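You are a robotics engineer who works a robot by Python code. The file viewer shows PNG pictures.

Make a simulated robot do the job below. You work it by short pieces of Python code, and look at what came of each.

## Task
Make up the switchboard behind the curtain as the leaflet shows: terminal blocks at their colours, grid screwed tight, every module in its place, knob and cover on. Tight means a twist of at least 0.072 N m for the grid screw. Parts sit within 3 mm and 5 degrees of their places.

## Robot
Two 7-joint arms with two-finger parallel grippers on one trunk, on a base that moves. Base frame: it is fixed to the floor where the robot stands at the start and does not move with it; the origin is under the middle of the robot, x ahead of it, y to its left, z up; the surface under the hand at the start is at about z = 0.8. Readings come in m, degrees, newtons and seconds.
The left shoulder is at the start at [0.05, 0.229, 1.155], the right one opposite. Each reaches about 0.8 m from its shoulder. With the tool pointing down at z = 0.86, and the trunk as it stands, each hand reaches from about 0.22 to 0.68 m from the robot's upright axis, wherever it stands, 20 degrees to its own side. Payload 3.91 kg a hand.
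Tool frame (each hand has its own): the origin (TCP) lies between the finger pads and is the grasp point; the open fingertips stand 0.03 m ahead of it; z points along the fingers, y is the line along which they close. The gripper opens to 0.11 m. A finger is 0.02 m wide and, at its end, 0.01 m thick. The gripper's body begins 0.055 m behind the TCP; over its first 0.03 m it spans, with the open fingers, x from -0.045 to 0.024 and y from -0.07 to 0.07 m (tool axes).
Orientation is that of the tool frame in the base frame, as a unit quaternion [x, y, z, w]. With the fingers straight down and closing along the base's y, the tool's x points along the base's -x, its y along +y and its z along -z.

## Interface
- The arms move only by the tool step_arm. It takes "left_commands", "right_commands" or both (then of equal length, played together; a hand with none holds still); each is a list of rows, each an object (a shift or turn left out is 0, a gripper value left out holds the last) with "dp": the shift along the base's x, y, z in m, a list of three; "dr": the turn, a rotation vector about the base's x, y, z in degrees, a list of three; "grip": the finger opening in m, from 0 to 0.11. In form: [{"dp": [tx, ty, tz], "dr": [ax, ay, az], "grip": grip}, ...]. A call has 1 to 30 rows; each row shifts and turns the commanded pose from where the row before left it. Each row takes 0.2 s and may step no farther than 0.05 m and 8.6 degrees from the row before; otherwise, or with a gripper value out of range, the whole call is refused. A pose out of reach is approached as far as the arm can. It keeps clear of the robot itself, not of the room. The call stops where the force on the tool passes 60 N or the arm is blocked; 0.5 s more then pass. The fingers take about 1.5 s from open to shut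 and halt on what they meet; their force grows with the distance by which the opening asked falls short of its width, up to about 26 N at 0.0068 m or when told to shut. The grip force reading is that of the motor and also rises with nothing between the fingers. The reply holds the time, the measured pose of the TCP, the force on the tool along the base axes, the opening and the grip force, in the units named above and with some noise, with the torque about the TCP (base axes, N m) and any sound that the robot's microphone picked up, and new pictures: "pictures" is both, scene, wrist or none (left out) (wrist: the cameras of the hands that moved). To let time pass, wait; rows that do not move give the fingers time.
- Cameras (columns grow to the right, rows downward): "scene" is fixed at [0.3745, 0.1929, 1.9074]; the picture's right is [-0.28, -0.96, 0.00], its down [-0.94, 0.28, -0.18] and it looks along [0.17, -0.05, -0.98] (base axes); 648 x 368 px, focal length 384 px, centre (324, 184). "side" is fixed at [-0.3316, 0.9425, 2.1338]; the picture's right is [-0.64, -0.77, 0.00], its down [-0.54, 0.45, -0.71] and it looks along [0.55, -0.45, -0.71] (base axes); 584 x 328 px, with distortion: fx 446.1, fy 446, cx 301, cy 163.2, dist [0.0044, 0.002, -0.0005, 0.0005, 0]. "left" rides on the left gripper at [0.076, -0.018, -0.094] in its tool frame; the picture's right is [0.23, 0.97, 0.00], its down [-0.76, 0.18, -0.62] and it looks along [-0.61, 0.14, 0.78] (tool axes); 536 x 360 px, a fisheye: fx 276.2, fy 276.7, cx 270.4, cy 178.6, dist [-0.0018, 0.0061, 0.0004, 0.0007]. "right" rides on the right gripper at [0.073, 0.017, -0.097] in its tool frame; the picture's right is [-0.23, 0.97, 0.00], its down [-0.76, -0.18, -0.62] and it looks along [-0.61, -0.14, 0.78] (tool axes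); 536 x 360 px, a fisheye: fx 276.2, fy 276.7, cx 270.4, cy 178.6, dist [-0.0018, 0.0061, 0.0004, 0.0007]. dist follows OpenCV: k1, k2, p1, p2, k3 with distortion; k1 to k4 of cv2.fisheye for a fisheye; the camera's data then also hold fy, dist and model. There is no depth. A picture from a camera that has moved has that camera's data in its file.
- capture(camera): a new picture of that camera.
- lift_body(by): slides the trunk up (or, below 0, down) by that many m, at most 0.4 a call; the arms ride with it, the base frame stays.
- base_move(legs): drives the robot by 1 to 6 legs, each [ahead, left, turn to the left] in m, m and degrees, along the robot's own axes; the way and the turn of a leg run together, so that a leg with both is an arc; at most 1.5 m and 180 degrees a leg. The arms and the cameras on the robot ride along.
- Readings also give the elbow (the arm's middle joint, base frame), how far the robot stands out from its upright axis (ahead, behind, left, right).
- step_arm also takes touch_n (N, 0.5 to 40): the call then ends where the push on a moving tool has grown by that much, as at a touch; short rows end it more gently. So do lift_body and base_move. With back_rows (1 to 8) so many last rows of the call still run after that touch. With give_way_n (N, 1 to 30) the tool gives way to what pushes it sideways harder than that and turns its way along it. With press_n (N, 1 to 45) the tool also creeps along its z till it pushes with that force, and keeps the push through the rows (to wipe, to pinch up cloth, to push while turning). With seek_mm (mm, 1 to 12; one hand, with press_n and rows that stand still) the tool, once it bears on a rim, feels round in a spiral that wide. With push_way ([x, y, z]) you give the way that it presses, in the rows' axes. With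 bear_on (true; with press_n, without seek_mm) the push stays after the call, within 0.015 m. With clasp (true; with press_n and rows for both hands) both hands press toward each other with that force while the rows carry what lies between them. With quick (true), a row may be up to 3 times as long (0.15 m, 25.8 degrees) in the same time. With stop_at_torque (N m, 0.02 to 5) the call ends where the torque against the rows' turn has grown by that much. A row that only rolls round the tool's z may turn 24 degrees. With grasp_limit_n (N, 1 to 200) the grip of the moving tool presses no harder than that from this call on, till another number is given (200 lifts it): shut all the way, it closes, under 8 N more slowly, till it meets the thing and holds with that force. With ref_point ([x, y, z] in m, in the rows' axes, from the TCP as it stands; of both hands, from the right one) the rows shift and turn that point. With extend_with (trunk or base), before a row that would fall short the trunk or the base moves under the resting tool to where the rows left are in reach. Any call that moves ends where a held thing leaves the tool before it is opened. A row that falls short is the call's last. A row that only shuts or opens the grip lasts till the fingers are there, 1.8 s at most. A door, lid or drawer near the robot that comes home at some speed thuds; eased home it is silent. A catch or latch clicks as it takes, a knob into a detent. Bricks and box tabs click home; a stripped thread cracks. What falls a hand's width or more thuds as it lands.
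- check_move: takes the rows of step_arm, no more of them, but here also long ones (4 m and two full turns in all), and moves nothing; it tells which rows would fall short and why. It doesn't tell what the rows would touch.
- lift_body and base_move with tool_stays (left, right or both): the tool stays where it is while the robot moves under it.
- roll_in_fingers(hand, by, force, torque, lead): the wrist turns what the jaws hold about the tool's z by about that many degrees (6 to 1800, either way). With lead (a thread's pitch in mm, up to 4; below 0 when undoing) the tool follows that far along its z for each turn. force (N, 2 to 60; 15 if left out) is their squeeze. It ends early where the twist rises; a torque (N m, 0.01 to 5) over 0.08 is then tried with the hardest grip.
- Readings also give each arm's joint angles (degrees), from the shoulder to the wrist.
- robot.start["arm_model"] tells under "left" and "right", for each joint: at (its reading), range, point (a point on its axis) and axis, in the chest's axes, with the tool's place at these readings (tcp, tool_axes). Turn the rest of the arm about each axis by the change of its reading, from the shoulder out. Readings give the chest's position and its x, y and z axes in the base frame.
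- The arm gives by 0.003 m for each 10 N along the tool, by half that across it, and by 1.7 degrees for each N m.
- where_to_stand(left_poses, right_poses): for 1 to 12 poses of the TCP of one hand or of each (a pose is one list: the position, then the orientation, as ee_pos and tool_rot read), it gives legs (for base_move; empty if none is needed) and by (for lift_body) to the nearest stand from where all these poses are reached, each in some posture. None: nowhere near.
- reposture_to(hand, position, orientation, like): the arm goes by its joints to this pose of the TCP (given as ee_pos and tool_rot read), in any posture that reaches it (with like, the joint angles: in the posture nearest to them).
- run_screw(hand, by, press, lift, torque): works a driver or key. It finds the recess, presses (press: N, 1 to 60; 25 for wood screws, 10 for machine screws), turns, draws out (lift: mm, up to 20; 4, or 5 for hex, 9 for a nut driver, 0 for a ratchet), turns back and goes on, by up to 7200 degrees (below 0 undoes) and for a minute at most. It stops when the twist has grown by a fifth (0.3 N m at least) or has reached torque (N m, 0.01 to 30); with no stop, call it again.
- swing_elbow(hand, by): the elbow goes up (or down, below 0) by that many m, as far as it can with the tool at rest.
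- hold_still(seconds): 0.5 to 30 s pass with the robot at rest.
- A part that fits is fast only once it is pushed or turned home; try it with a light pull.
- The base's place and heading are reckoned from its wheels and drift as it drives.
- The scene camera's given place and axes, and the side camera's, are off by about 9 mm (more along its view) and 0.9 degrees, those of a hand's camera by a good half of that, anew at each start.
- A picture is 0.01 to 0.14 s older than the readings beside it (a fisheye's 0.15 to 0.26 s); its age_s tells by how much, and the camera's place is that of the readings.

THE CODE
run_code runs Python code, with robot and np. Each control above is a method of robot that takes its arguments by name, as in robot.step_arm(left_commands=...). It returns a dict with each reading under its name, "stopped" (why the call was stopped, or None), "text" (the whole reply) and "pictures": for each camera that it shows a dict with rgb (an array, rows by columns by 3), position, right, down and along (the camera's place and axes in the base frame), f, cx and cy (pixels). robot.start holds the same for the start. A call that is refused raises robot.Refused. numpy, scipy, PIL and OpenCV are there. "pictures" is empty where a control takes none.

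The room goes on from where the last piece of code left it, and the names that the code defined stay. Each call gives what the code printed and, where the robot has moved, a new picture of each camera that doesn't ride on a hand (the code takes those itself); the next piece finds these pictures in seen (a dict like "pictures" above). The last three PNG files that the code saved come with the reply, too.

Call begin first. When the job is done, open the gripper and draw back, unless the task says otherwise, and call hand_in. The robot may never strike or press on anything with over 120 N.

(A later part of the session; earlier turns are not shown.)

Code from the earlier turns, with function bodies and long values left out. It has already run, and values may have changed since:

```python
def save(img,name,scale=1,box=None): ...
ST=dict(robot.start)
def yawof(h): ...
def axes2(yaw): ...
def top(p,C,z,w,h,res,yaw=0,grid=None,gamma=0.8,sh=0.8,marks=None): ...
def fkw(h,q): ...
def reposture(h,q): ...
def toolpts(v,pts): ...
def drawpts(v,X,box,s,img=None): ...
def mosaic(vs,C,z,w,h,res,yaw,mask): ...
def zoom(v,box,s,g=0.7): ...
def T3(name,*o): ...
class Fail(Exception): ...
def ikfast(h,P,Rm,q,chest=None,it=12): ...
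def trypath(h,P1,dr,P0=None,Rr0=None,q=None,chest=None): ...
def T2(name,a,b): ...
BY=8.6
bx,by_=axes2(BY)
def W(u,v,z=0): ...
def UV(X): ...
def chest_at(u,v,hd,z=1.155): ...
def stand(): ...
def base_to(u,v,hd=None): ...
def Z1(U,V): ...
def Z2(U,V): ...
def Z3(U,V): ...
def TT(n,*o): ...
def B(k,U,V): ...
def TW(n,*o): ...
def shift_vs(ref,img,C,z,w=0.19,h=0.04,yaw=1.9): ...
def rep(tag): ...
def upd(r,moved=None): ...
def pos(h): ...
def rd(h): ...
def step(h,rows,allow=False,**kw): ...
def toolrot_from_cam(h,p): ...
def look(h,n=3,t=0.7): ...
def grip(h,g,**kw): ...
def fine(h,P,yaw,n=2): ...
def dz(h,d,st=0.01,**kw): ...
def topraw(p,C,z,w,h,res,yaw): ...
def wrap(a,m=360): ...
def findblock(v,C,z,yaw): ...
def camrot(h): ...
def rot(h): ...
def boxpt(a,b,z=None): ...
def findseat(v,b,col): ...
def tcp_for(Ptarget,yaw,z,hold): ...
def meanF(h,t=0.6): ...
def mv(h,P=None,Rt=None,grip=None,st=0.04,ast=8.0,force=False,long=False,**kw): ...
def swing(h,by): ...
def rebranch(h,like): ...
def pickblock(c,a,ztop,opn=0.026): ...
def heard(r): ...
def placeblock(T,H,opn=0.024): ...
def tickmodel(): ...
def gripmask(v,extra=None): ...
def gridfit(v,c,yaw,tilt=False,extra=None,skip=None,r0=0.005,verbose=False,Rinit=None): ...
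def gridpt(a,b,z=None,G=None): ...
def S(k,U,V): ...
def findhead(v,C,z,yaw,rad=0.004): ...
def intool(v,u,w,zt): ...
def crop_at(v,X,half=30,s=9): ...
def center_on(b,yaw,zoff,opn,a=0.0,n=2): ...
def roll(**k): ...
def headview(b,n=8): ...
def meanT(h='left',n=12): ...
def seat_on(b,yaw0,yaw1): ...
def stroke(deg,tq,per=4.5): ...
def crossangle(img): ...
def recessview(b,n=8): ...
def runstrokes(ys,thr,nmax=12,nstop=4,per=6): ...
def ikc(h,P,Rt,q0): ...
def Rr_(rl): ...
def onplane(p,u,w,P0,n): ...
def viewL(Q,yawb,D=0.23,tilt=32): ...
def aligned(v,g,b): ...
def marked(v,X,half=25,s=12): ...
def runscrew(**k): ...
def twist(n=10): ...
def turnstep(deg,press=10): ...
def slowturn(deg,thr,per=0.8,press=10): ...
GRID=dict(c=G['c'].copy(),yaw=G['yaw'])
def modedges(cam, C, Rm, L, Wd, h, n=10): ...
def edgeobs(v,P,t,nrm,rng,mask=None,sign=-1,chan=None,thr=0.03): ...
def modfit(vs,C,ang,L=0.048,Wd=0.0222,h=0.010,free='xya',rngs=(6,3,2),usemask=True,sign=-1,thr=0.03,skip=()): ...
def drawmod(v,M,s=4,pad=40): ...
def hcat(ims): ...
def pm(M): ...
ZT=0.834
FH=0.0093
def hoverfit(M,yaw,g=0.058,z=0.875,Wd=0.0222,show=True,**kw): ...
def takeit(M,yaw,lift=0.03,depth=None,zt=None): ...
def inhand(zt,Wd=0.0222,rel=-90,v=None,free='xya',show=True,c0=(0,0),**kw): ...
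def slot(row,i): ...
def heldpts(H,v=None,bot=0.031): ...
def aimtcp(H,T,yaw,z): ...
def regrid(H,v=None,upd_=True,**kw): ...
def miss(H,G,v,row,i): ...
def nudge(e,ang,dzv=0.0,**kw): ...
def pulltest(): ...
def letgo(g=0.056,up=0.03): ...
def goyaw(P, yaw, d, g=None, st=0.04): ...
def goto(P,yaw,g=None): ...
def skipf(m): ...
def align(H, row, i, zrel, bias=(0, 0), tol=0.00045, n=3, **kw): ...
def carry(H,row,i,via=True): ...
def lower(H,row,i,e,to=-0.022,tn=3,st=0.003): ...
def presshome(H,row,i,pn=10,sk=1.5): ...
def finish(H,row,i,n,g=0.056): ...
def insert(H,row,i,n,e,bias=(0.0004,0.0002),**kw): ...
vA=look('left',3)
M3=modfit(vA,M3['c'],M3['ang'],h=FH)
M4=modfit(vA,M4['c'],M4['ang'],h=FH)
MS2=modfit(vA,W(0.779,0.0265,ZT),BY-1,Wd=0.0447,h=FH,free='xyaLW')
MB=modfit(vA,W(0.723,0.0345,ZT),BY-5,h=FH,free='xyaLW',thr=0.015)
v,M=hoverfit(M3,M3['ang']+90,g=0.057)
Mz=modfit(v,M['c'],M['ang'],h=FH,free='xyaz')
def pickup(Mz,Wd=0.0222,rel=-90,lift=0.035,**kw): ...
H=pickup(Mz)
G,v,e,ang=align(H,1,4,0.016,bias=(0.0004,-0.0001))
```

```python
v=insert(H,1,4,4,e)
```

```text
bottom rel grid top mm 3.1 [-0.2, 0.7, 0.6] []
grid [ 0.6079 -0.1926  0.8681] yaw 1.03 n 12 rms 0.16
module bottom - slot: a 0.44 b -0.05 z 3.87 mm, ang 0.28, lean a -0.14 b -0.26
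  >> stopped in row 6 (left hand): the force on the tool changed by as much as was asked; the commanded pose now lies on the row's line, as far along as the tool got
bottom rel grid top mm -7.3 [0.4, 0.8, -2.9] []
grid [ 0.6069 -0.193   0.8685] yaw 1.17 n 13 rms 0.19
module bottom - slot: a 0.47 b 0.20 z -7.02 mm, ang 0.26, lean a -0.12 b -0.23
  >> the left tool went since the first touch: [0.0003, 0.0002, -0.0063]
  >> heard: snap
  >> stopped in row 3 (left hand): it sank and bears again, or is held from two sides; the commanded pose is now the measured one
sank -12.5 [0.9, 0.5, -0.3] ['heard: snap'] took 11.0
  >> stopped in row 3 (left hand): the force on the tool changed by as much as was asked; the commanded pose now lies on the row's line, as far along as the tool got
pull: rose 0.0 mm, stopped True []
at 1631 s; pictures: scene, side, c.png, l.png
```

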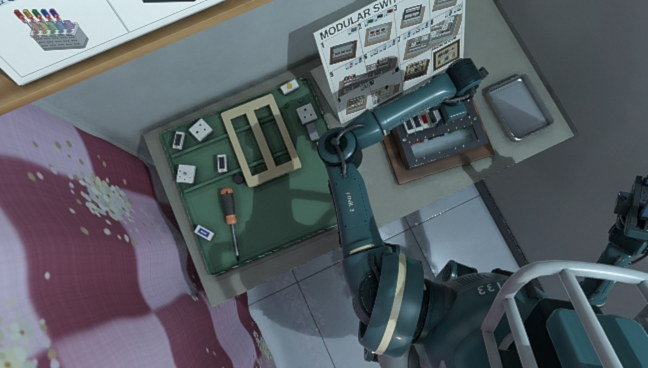

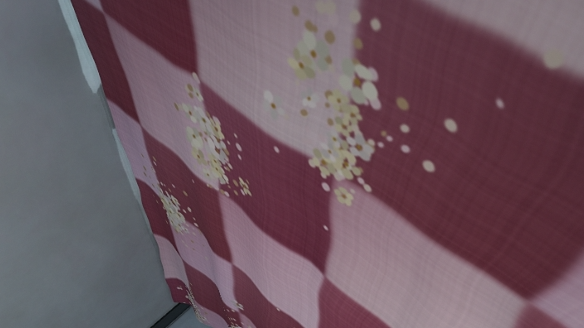

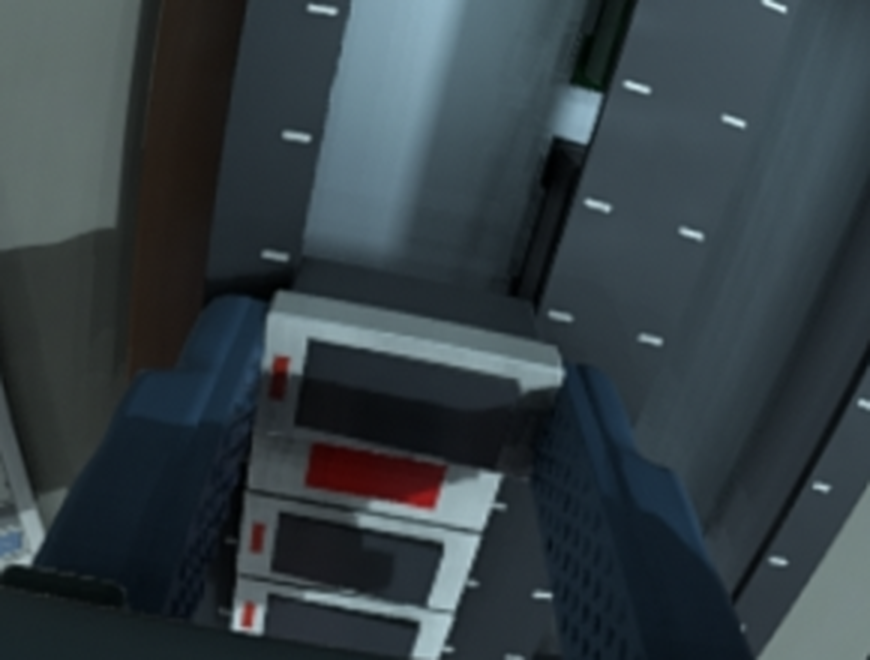

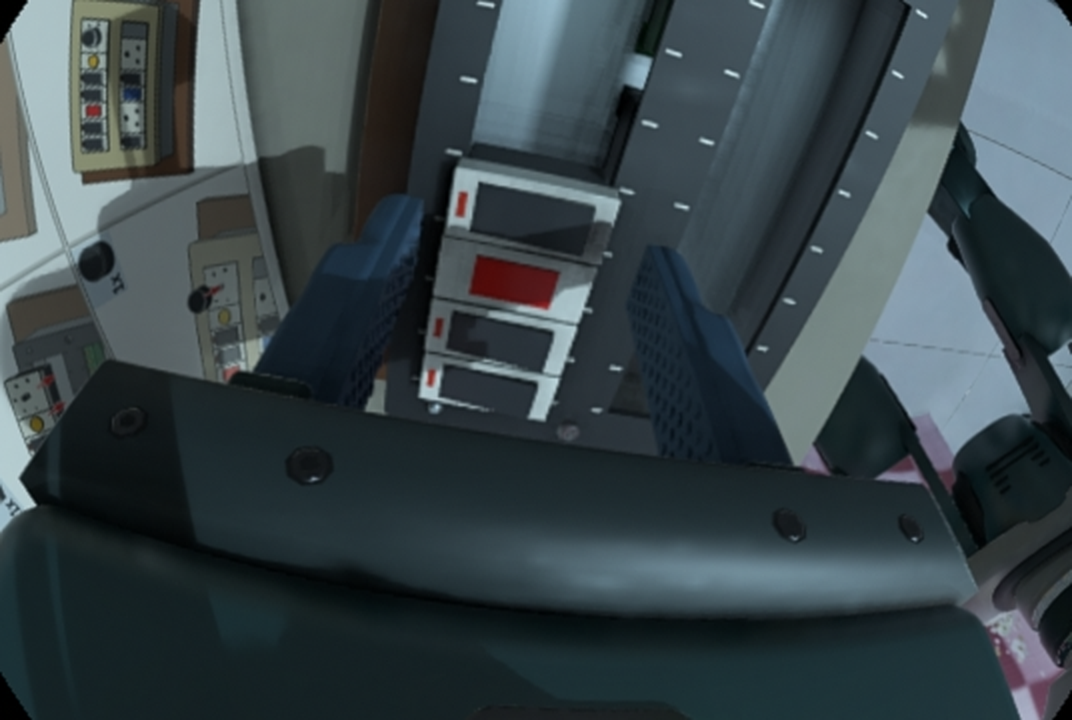

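```python
mv('left',[*pos('left')[:2],0.97],None)
goto(W(0.63,0.0,0.96),BY+20,0.056)
goto([*M4['c'][:2],0.92],M4['ang']+90)
v,M=hoverfit(M4,M4['ang']+90,g=0.056)
Mz=modfit(v,M['c'],M['ang'],h=FH,free='xyaz'); pm(Mz)
```

```text
q [65.2, 82.8, -64.1, 116.0, -91.8, 92.5, -86.7] elbow [0.525 0.278 1.136]
q [60.5, 82.4, -65.9, 107.6, -94.9, 86.3, -134.1] elbow [0.523 0.281 1.133]
UV [0.6697 0.0167 0.834 ] ang(bench) -109.2 LWh [48.  22.2  9.3] [4, 5, 10, 10] rms 0.11 inl 1.00
offset in tool mm [-2.8 -0.3 41.1] yaw 90.2 q [55.9, 81.2, -68.5, 105.9, -98.1, 79.6, -134.1]
UV [0.6696 0.0167 0.8342] ang(bench) -109.2 LWh [48.  22.2  9.3] [4, 5, 10, 10] rms 0.11 inl 1.00
at 1640 s; pictures: scene, side, m.png
```

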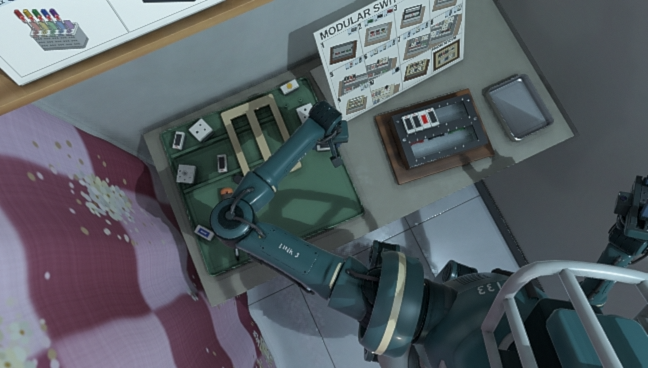

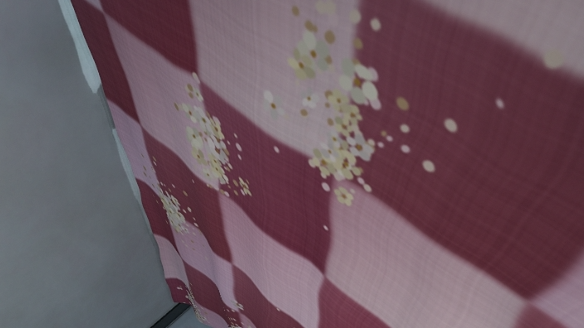

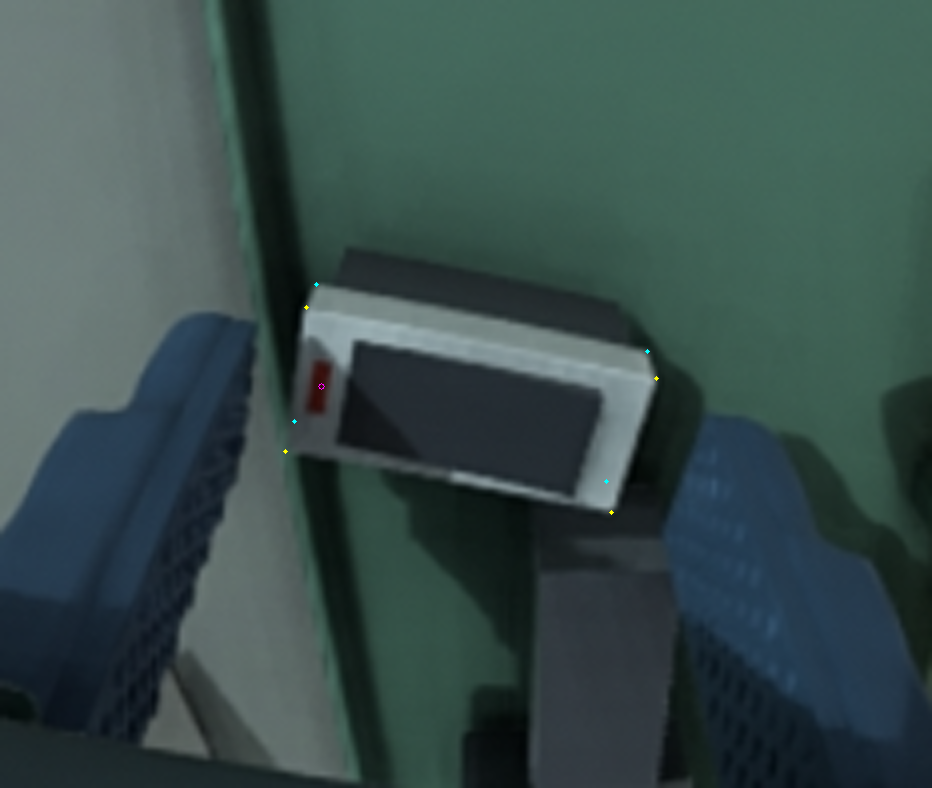

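```python
H=pickup(Mz)
mv('left',[*pos('left')[:2],0.93],None)
goto(W(0.62,-0.02,0.965),BY+30)
carry(H,1,5)
G,v,e,ang=align(H,1,5,0.016,bias=(0.0004,-0.0001))
save(v['rgb'],'l.png',2)
```

```text
zg 0.8567 read 0.8568
gap 0.0469 26.1 [-0.3, 0.5, 0.5]
in hand: fwd 0.67 left -0.49 z -22.53  ang -89.9 [48.  22.2  9.3] [3, 5, 7, 10] rms 0.12 inl 0.88
in hand: fwd 1.36 left -0.07 z -24.01  ang -89.9 [48.  22.2  9.3] [3, 5, 6, 10] rms 0.10 inl 1.00
in hand: fwd 1.12 left -0.14 z -23.49  ang -90.0 [48.  22.2  9.3] [3, 5, 6, 10] rms 0.16 inl 1.00
q [63.3, 79.4, -60.6, 117.4, -92.7, 94.8, -72.8] elbow [0.535 0.263 1.13 ]
q [77.4, 27.4, -69.4, 78.5, -103.7, 101.7, -9.1] elbow [ 0.577 -0.002  1.098]
grid [ 0.6074 -0.1922  0.8688] yaw 1.13 n 15 rms 0.18
module bottom - slot: a 0.84 b 0.50 z 19.02 mm, ang 0.31, lean a -0.20 b -0.10
grid [ 0.6073 -0.192   0.8685] yaw 1.07 n 15 rms 0.16
module bottom - slot: a 0.57 b -0.48 z 16.80 mm, ang -0.19, lean a -0.09 b -0.14
at 1654 s; pictures: scene, side, h.png, l.png
```

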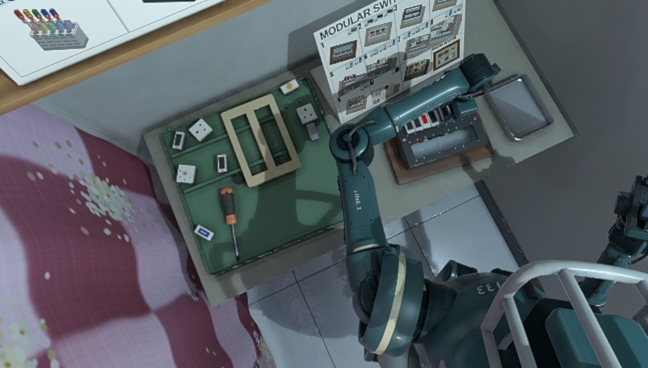

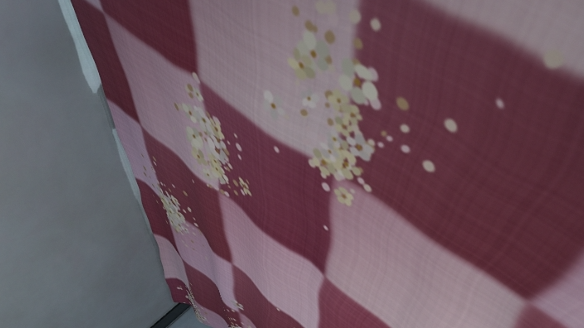

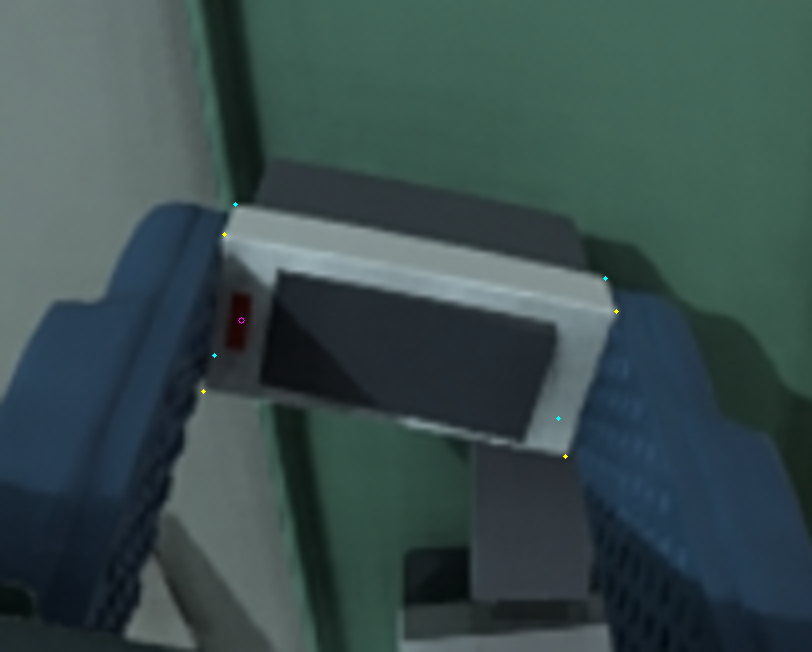

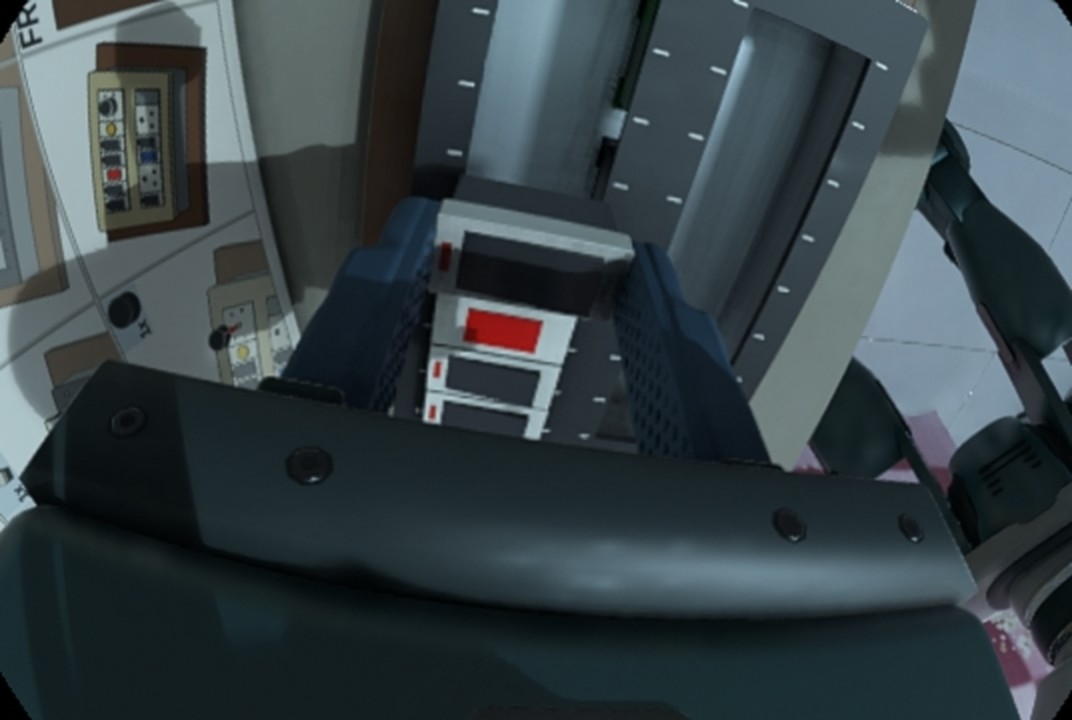

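```python
v=insert(H,1,5,5,e)
```

```text
bottom rel grid top mm 2.9 [0.2, 1.1, 0.3] []
grid [ 0.6078 -0.1924  0.8691] yaw 1.13 n 12 rms 0.18
module bottom - slot: a 0.18 b -0.03 z 2.30 mm, ang -0.20, lean a -0.25 b -0.05
  >> stopped in row 5 (left hand): the force on the tool changed by as much as was asked; the commanded pose now lies on the row's line, as far along as the tool got
bottom rel grid top mm -9.4 [-0.4, -0.1, -2.3] []
grid [ 0.6077 -0.1927  0.8687] yaw 0.99 n 12 rms 0.22
module bottom - slot: a 0.12 b 0.69 z -9.00 mm, ang -0.16, lean a -0.18 b -0.07
  >> the left tool went since the first touch: [-0.0004, -0.0005, -0.0066]
  >> stopped in row 3 (left hand): it sank and bears again, or is held from two sides; the commanded pose is now the measured one
sank -9.5 [0.0, -1.0, -1.8] [] took 8.4
Traceback (most recent call last):
  File "code162", line 1, in <module>
    v=insert(H,1,5,5,e)
  File "code154", line 8, in insert
    if not presshome(H,row,i): raise Fail('no snap')
                               ^^^^^^^^^^^^^^^^^^^^^
Fail: no snap
at 1666 s; pictures: scene, side, c.png
```

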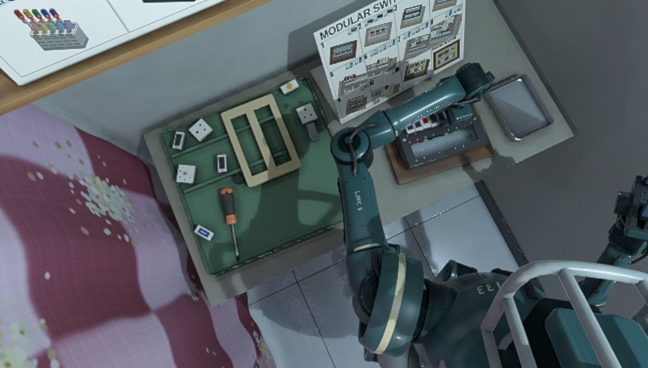

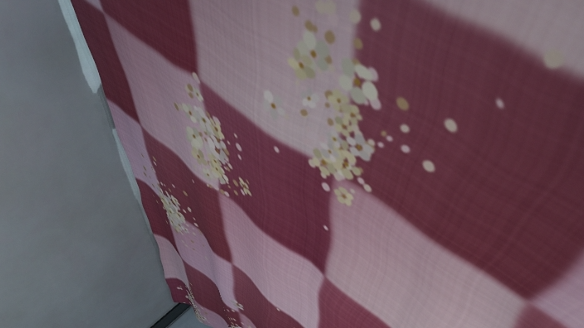

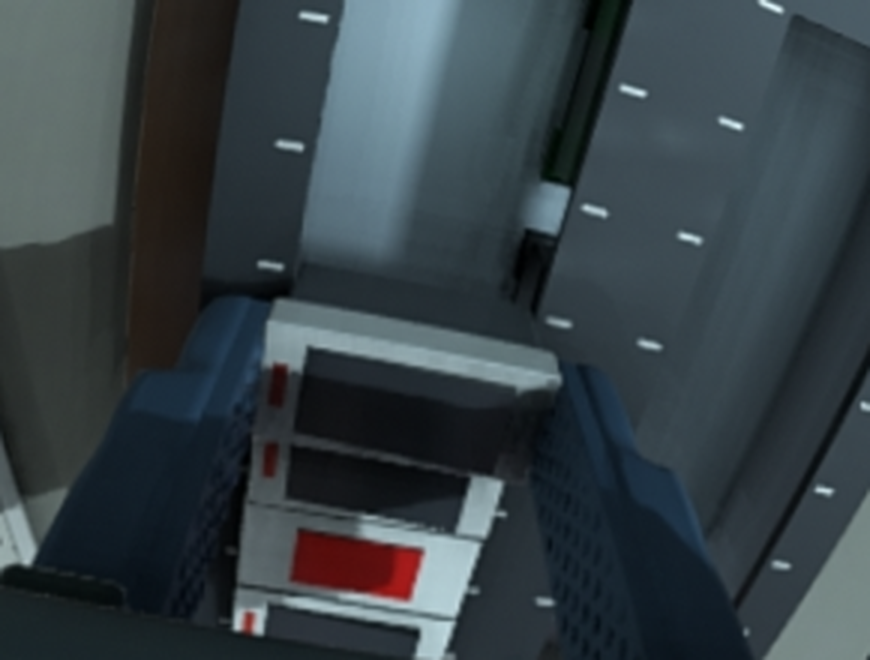

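```python
G,v=regrid(H,skip=skipf); e,ang=miss(H,G,v,1,5); save(v['rgb'][0:220,130:420],'c.png',3)
Hn,_=inhand(-H['c'][2],v=v,free='xyaz',show=False); print(ST['left_contact_force'],ST['left_wrist_torque'])
```

```text
grid [ 0.6059 -0.1928  0.8689] yaw 1.11 n 13 rms 0.18
module bottom - slot: a 0.42 b 0.77 z -18.64 mm, ang -0.16, lean a -0.68 b -0.96
in hand: fwd 0.99 left 0.06 z -23.27  ang -90.1 [48.  22.2  9.3] [3, 2, 6, 10] rms 0.11 inl 1.00
[0.3, -0.2, -0.7] [0.01, 0.0, -0.05]
at 1667 s; pictures: scene, side, c.png
```

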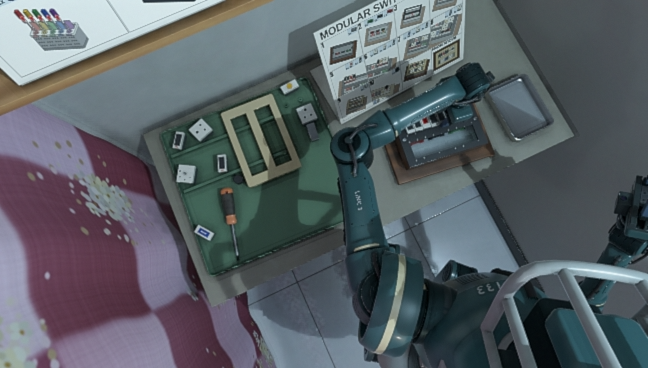

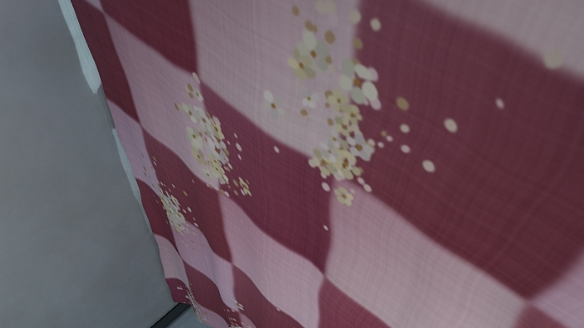

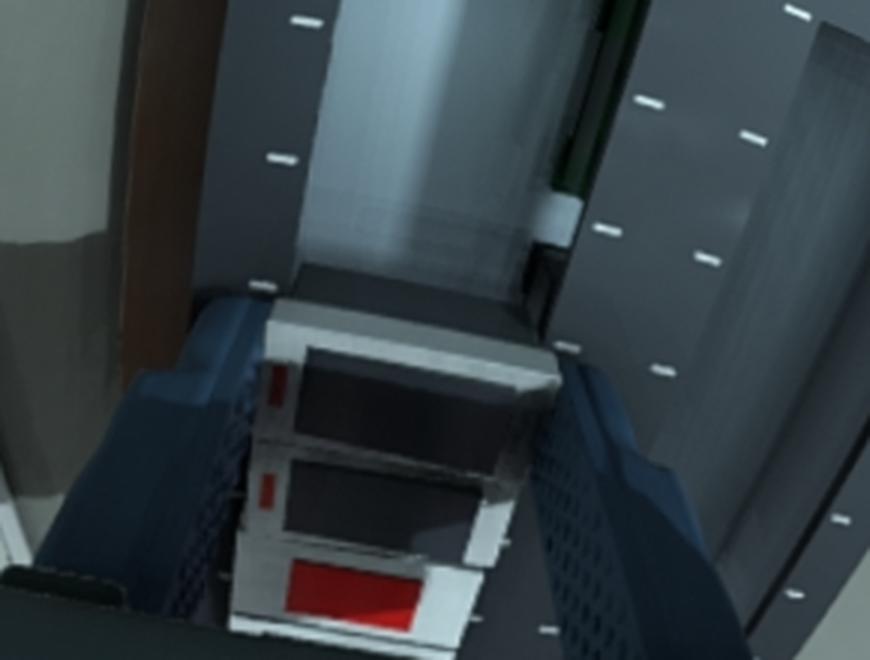

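```python
s=presshome(H,1,5,pn=13,sk=1.0)
G,v=regrid(H,skip=skipf); e,ang=miss(H,G,v,1,5); save(v['rgb'][0:220,130:420],'c.png',3)
if s: v=finish(H,1,5,5)
```

```text
>> the left tool went since the first touch: [0.0003, -0.0001, -0.0023]
  >> heard: snap
  >> stopped in row 3 (left hand): it sank and bears again, or is held from two sides; the commanded pose is now the measured one
sank -0.9 [-2.6, 1.5, -0.4] ['heard: snap'] took 4.9
grid [ 0.6073 -0.1923  0.8703] yaw 1.08 n 13 rms 0.17
module bottom - slot: a 0.60 b 0.78 z -21.01 mm, ang 0.61, lean a -0.65 b -0.97
  >> stopped in row 3 (left hand): the force on the tool changed by as much as was asked; the commanded pose now lies on the row's line, as far along as the tool got
pull: rose 0.0 mm, stopped True []
at 1677 s; pictures: scene, side, c.png, l.png
```

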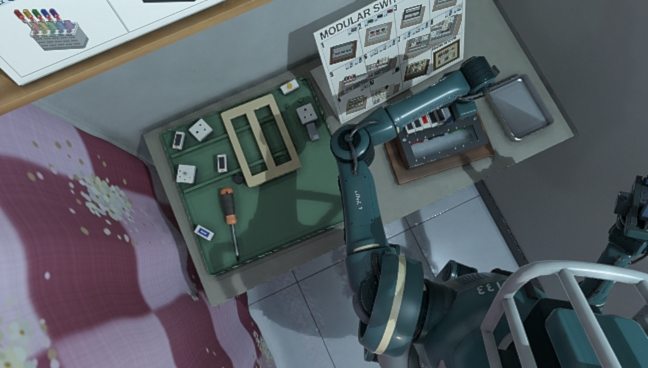

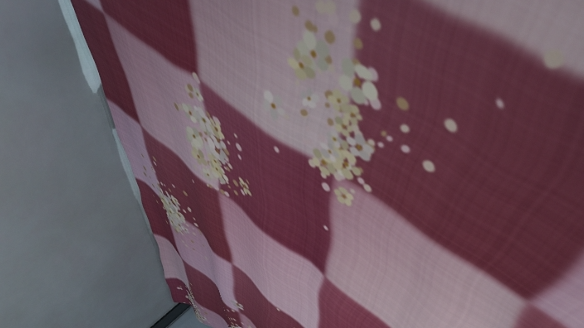

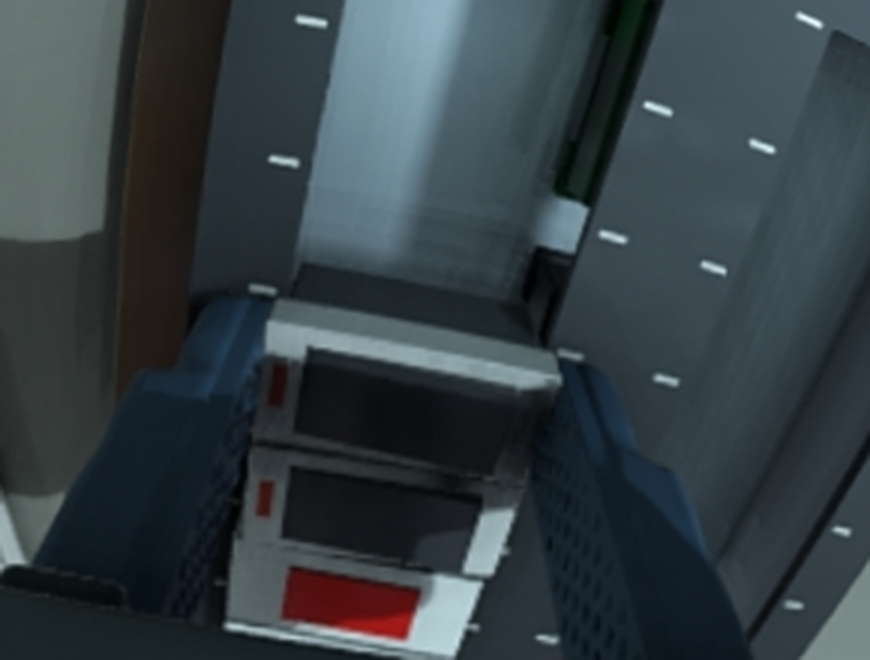

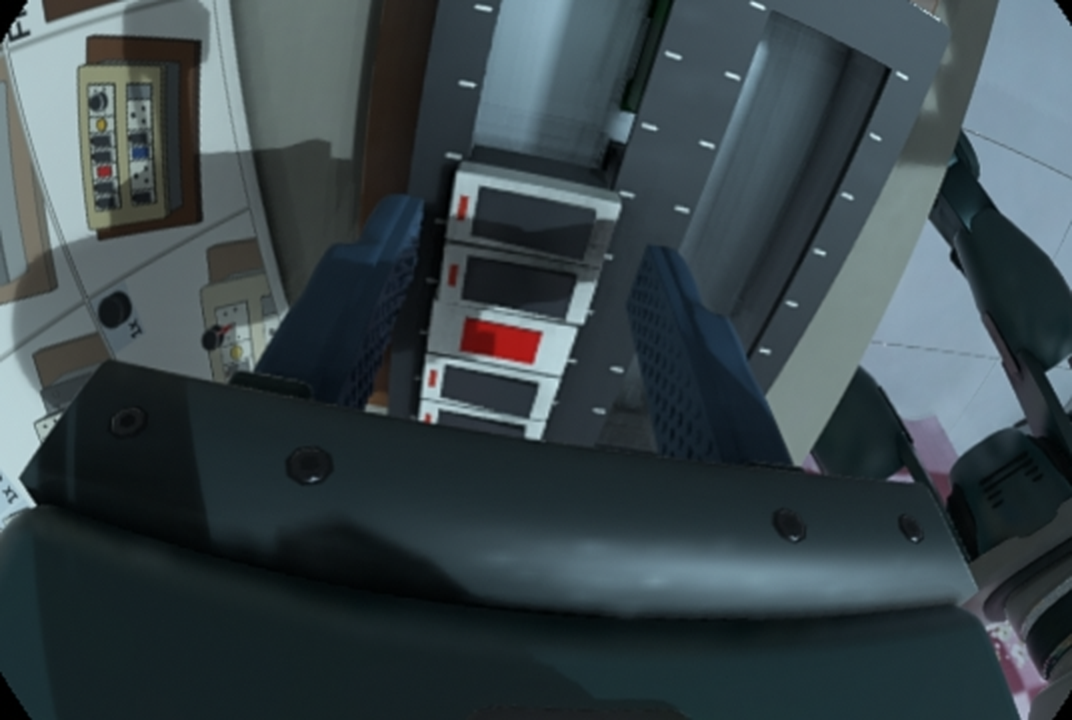

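```python
mv('left',[*pos('left')[:2],0.98],None)
goto(W(0.55,-0.1,1.0),BY+60)
base_to(0.113,0.06,-60)
print(UV(pos('left')),yawof('left'),ST['left_joint angles'])
goto(gridpt(-0.02,-0.02,0.97),GRID['yaw']+90)
v=look('left',3); save(v['rgb'],'l.png',2)
G=gridfit(v,GRID['c'],GRID['yaw'],skip=skipf,r0=0.008); print(G,GRID)
```

```text
q [76.1, 63.6, -66.1, 123.2, -89.0, 103.1, -21.2] elbow [0.574 0.191 1.123]
stand [  0.1101   0.0567 -60.2   ] None [] [0.431, 0.295, 0.566, 0.363]
[ 0.5221 -0.1358  0.9996] 48.63963270152024 [76.1, 63.6, -66.1, 123.2, -89.0, 103.1, -21.2]
q [78.1, 37.2, -70.5, 85.4, -100.9, 101.4, 8.5] elbow [ 0.611 -0.011  1.104]
{'c': array([ 0.6077, -0.1936,  0.8686]), 'yaw': np.float64(1.0562462165767716), 'tilt': array([0., 0.]), 'n': 19, 'rms': 0.21349945792327873} {'c': array([ 0.6069, -0.1911,  0.87  ]), 'yaw': np.float64(1.251951243817614)}
at 1687 s; pictures: scene, side, l.png
```

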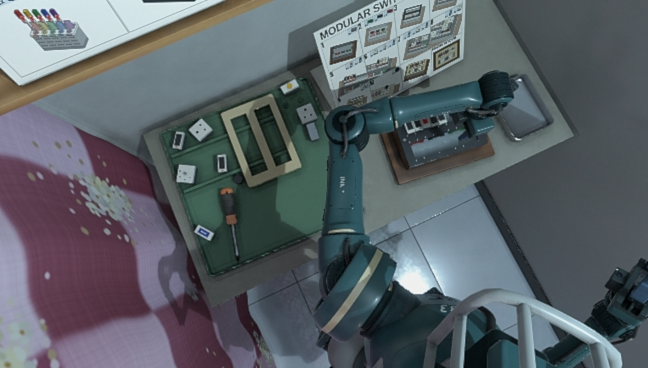

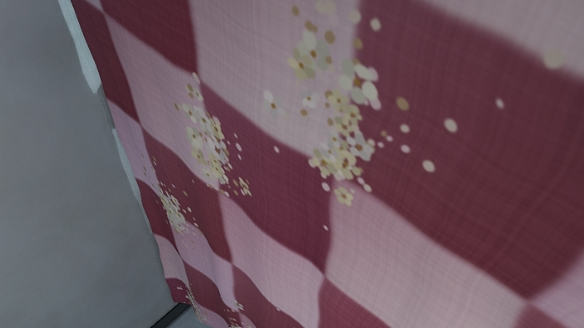

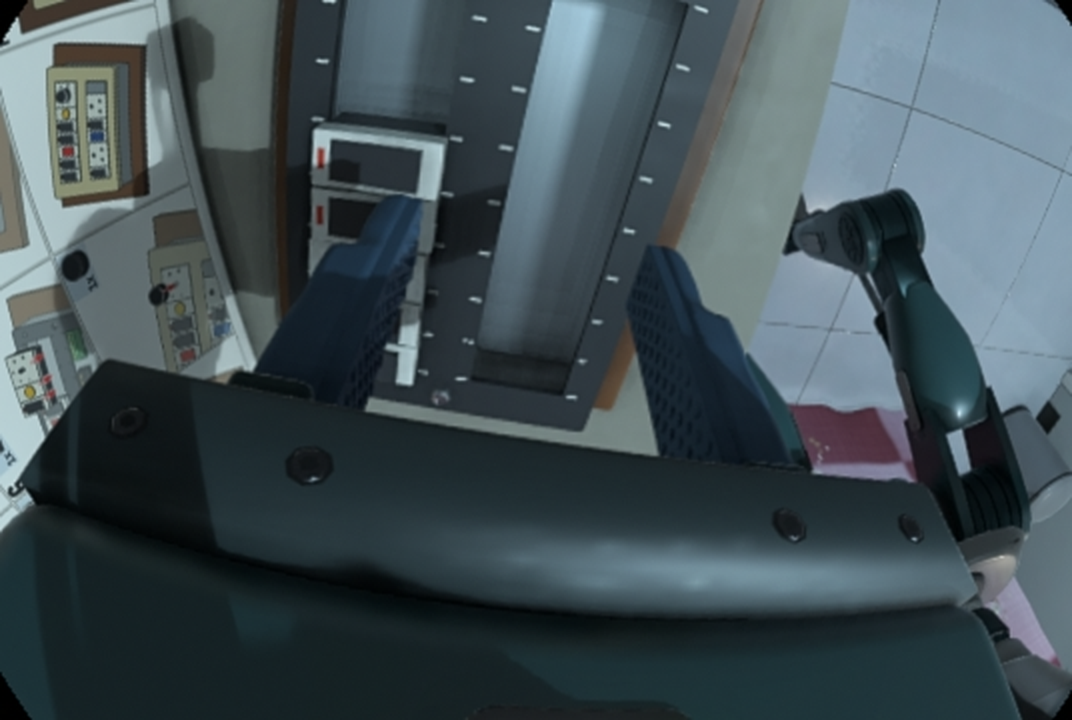

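```python
GRID=dict(c=G['c'].copy(),yaw=G['yaw']); GRID['c'][2]=0.8695
goto(W(0.66,0.04,0.97),BY+30,0.058)
w,q,els=trypath('left',W(0.876,0.033,0.857),np.radians([0,0,-30])); print(w,q.round(),UV(els[-1]))
goto(W(0.82,0.04,0.91),BY+0)
v=look('left',3); save(v['rgb'],'l.png',2)
save(top(v,W(0.86,0.03,0),ZT,0.2,0.2,0.00025,BY,grid=0.02),'t.png')
```

```text
q [67.7, 105.2, -70.3, 120.8, -86.0, 85.4, -73.2] elbow [0.569 0.324 1.181]
0.0737999758570967 [  64.   76.  -76.   55.  -88.   77. -141.] [0.6349 0.199  1.1151]
q [62.5, 88.9, -71.6, 79.6, -88.9, 80.5, -128.8] elbow [0.615 0.256 1.145]
at 1693 s; pictures: scene, side, l.png, t.png
```

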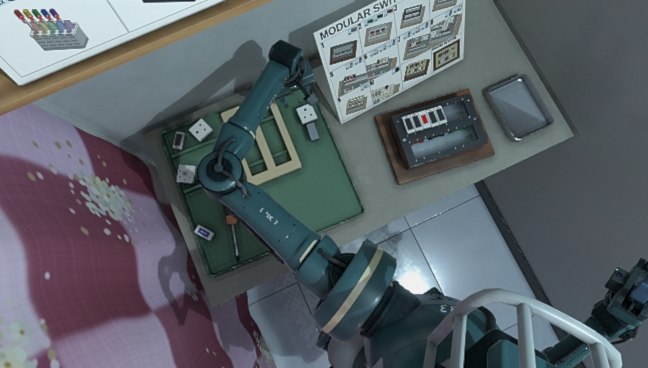

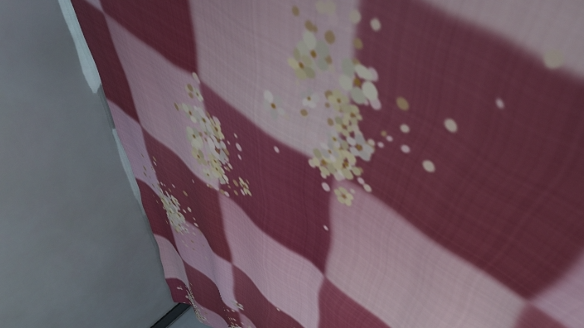

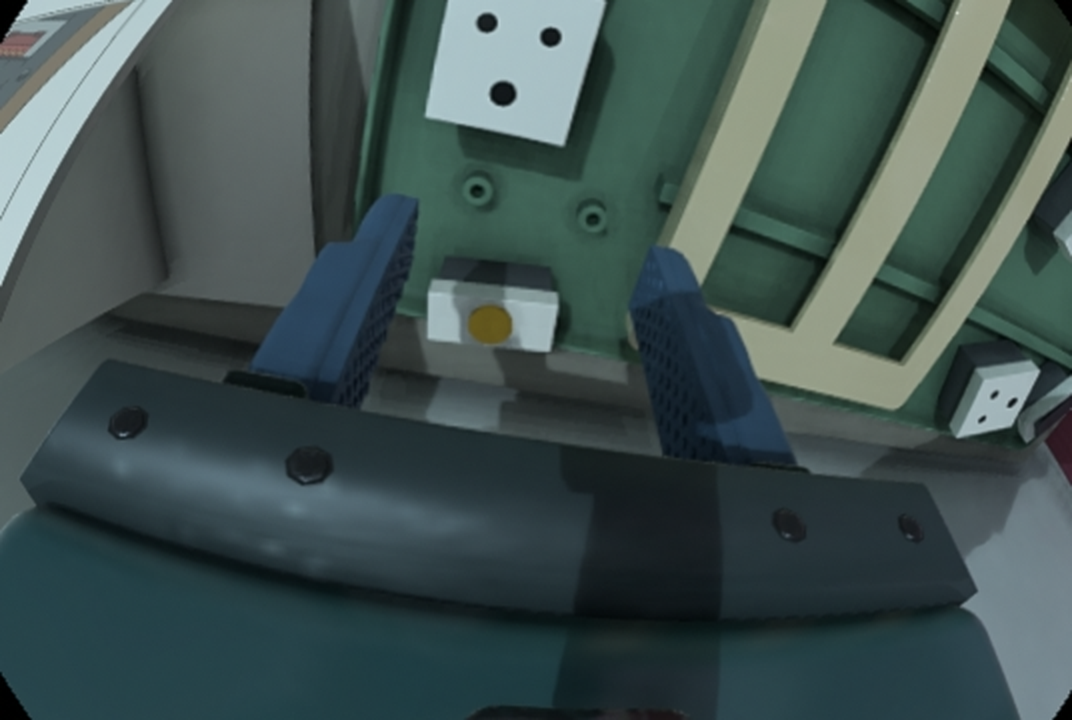

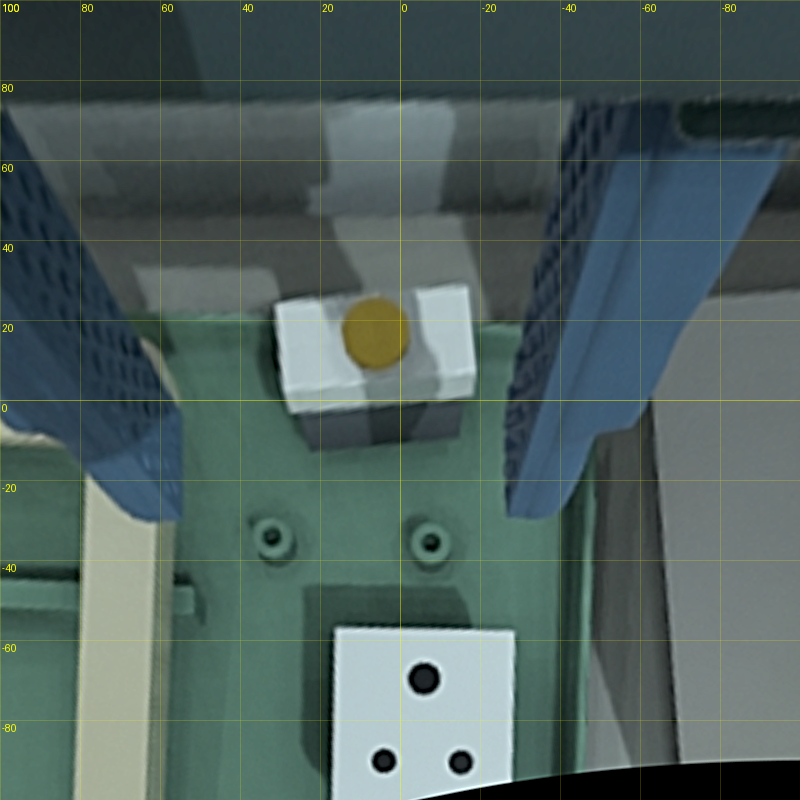

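```python
MY=modfit(v,W(0.8755,0.036,ZT),BY-85,h=FH); pm(MY)
mv('left',[*(MY['c'][:2]-0.02*bx[:2]),0.885],MY['ang']+90,st=0.01,touch_n=3)
mv('left',[*MY['c'][:2],0.878],MY['ang']+90,st=0.005,touch_n=3)
print(ST['left_contact_force'],UV(pos('left')))
v,M=hoverfit(MY,MY['ang']+90,g=0.057)
Mz=modfit(v,M['c'],M['ang'],h=FH,free='xyaz'); pm(Mz); save(v['rgb'],'l.png',2)
```

```text
UV [0.8755 0.0361 0.834 ] ang(bench) -84.9 LWh [48.  22.2  9.3] [5, 5, 8, 10] rms 0.20 inl 1.00
[-1.2, 0.4, 0.4] [0.8755 0.0362 0.8777]
UV [0.8749 0.0359 0.834 ] ang(bench) -84.8 LWh [48.  22.2  9.3] [5, 5, 10, 10] rms 0.11 inl 0.93
offset in tool mm [ 0.6 -0.2 41.2] yaw 89.6 q [62.3, 77.4, -71.1, 56.9, -90.4, 80.1, -136.3]
UV [0.8746 0.0357 0.8347] ang(bench) -84.7 LWh [48.  22.2  9.3] [5, 5, 10, 10] rms 0.18 inl 1.00
at 1699 s; pictures: scene, side, m.png, l.png
```

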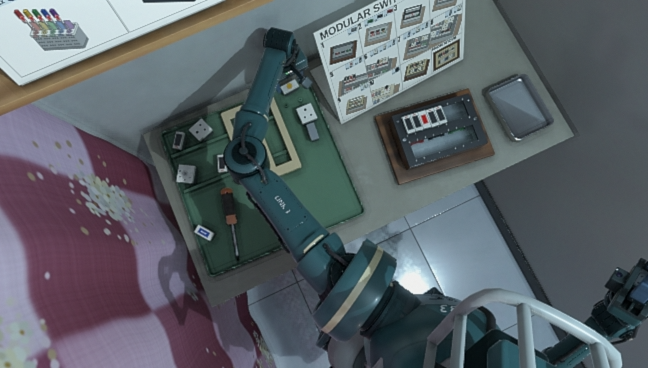

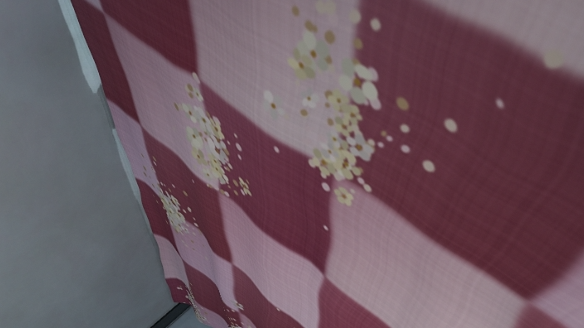

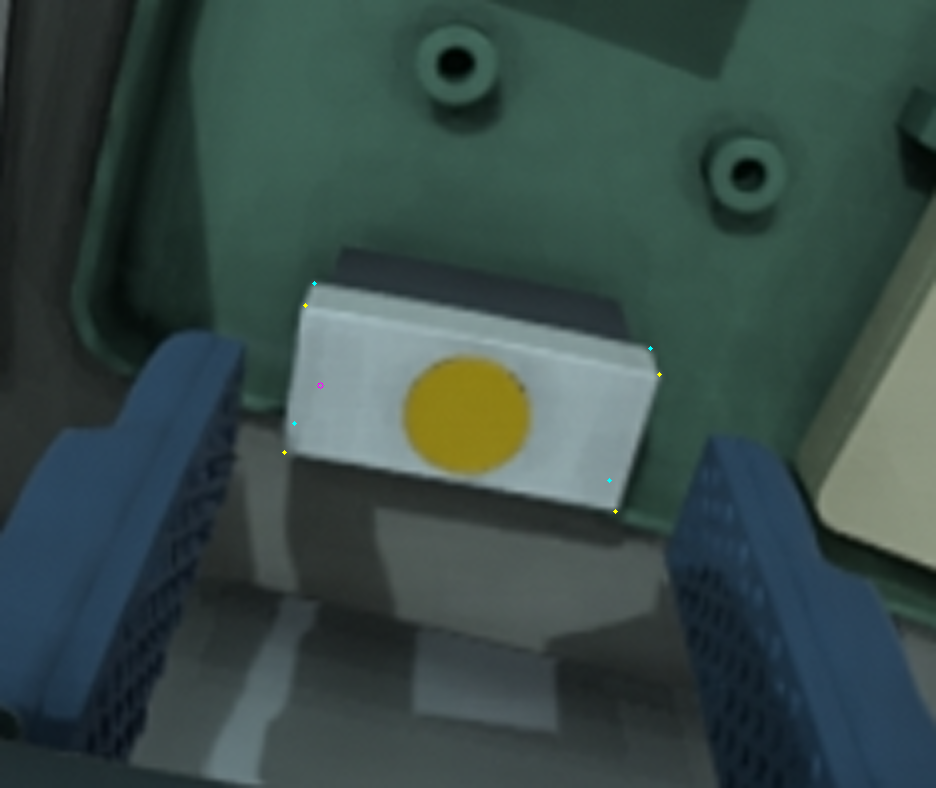

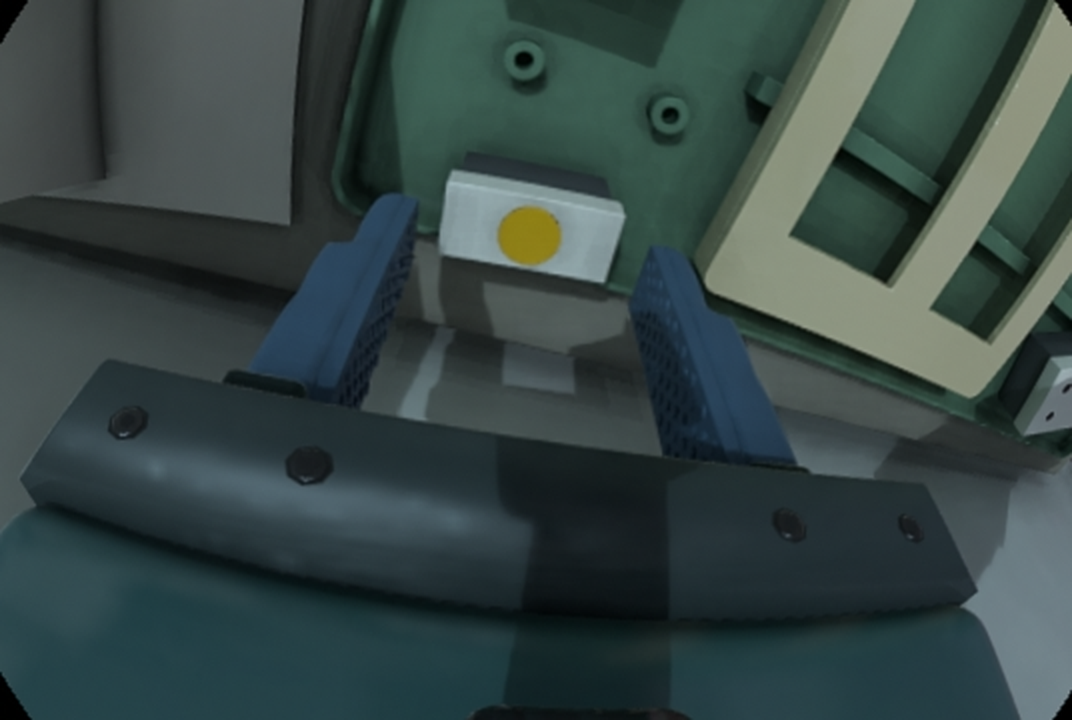

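```python
H=pickup(Mz,lift=0.045)
goto(W(0.80,0.04,0.925),BY+5)
goto(W(0.64,0.03,0.965),BY+40)
carry(H,1,6)
G,v,e,ang=align(H,1,6,0.016,bias=(0.0004,0.0))
save(v['rgb'],'l.png',2)
```

```text
zg 0.8571 read 0.8571
gap 0.0468 25.6 [0.4, 0.6, 0.0]
in hand: fwd -1.48 left -0.02 z -22.40  ang -90.1 [48.  22.2  9.3] [3, 5, 10, 10] rms 0.10 inl 1.00
in hand: fwd -1.28 left 0.08 z -22.78  ang -90.1 [48.  22.2  9.3] [3, 5, 10, 10] rms 0.08 inl 1.00
in hand: fwd -1.35 left 0.05 z -22.65  ang -90.1 [48.  22.2  9.3] [3, 5, 10, 10] rms 0.07 inl 1.00
q [61.6, 91.8, -69.1, 86.0, -88.9, 82.5, -120.5] elbow [0.61  0.27  1.156]
q [64.9, 104.6, -67.8, 124.5, -86.3, 84.5, -58.8] elbow [0.575 0.322 1.184]
q [78.9, 35.1, -70.2, 71.9, -103.0, 99.2, -3.1] elbow [ 0.606 -0.02   1.108]
grid [ 0.6083 -0.1947  0.8701] yaw 1.16 n 14 rms 0.15
module bottom - slot: a -0.80 b 1.32 z 17.50 mm, ang -0.19, lean a -0.14 b -0.18
grid [ 0.6087 -0.1941  0.8698] yaw 1.07 n 14 rms 0.19
module bottom - slot: a -0.13 b -0.24 z 16.13 mm, ang -0.17, lean a -0.14 b -0.26
grid [ 0.6091 -0.1938  0.8697] yaw 1.06 n 14 rms 0.19
module bottom - slot: a -0.05 b -0.22 z 16.27 mm, ang -0.15, lean a -0.14 b -0.26
at 1716 s; pictures: scene, side, h.png, l.png
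```

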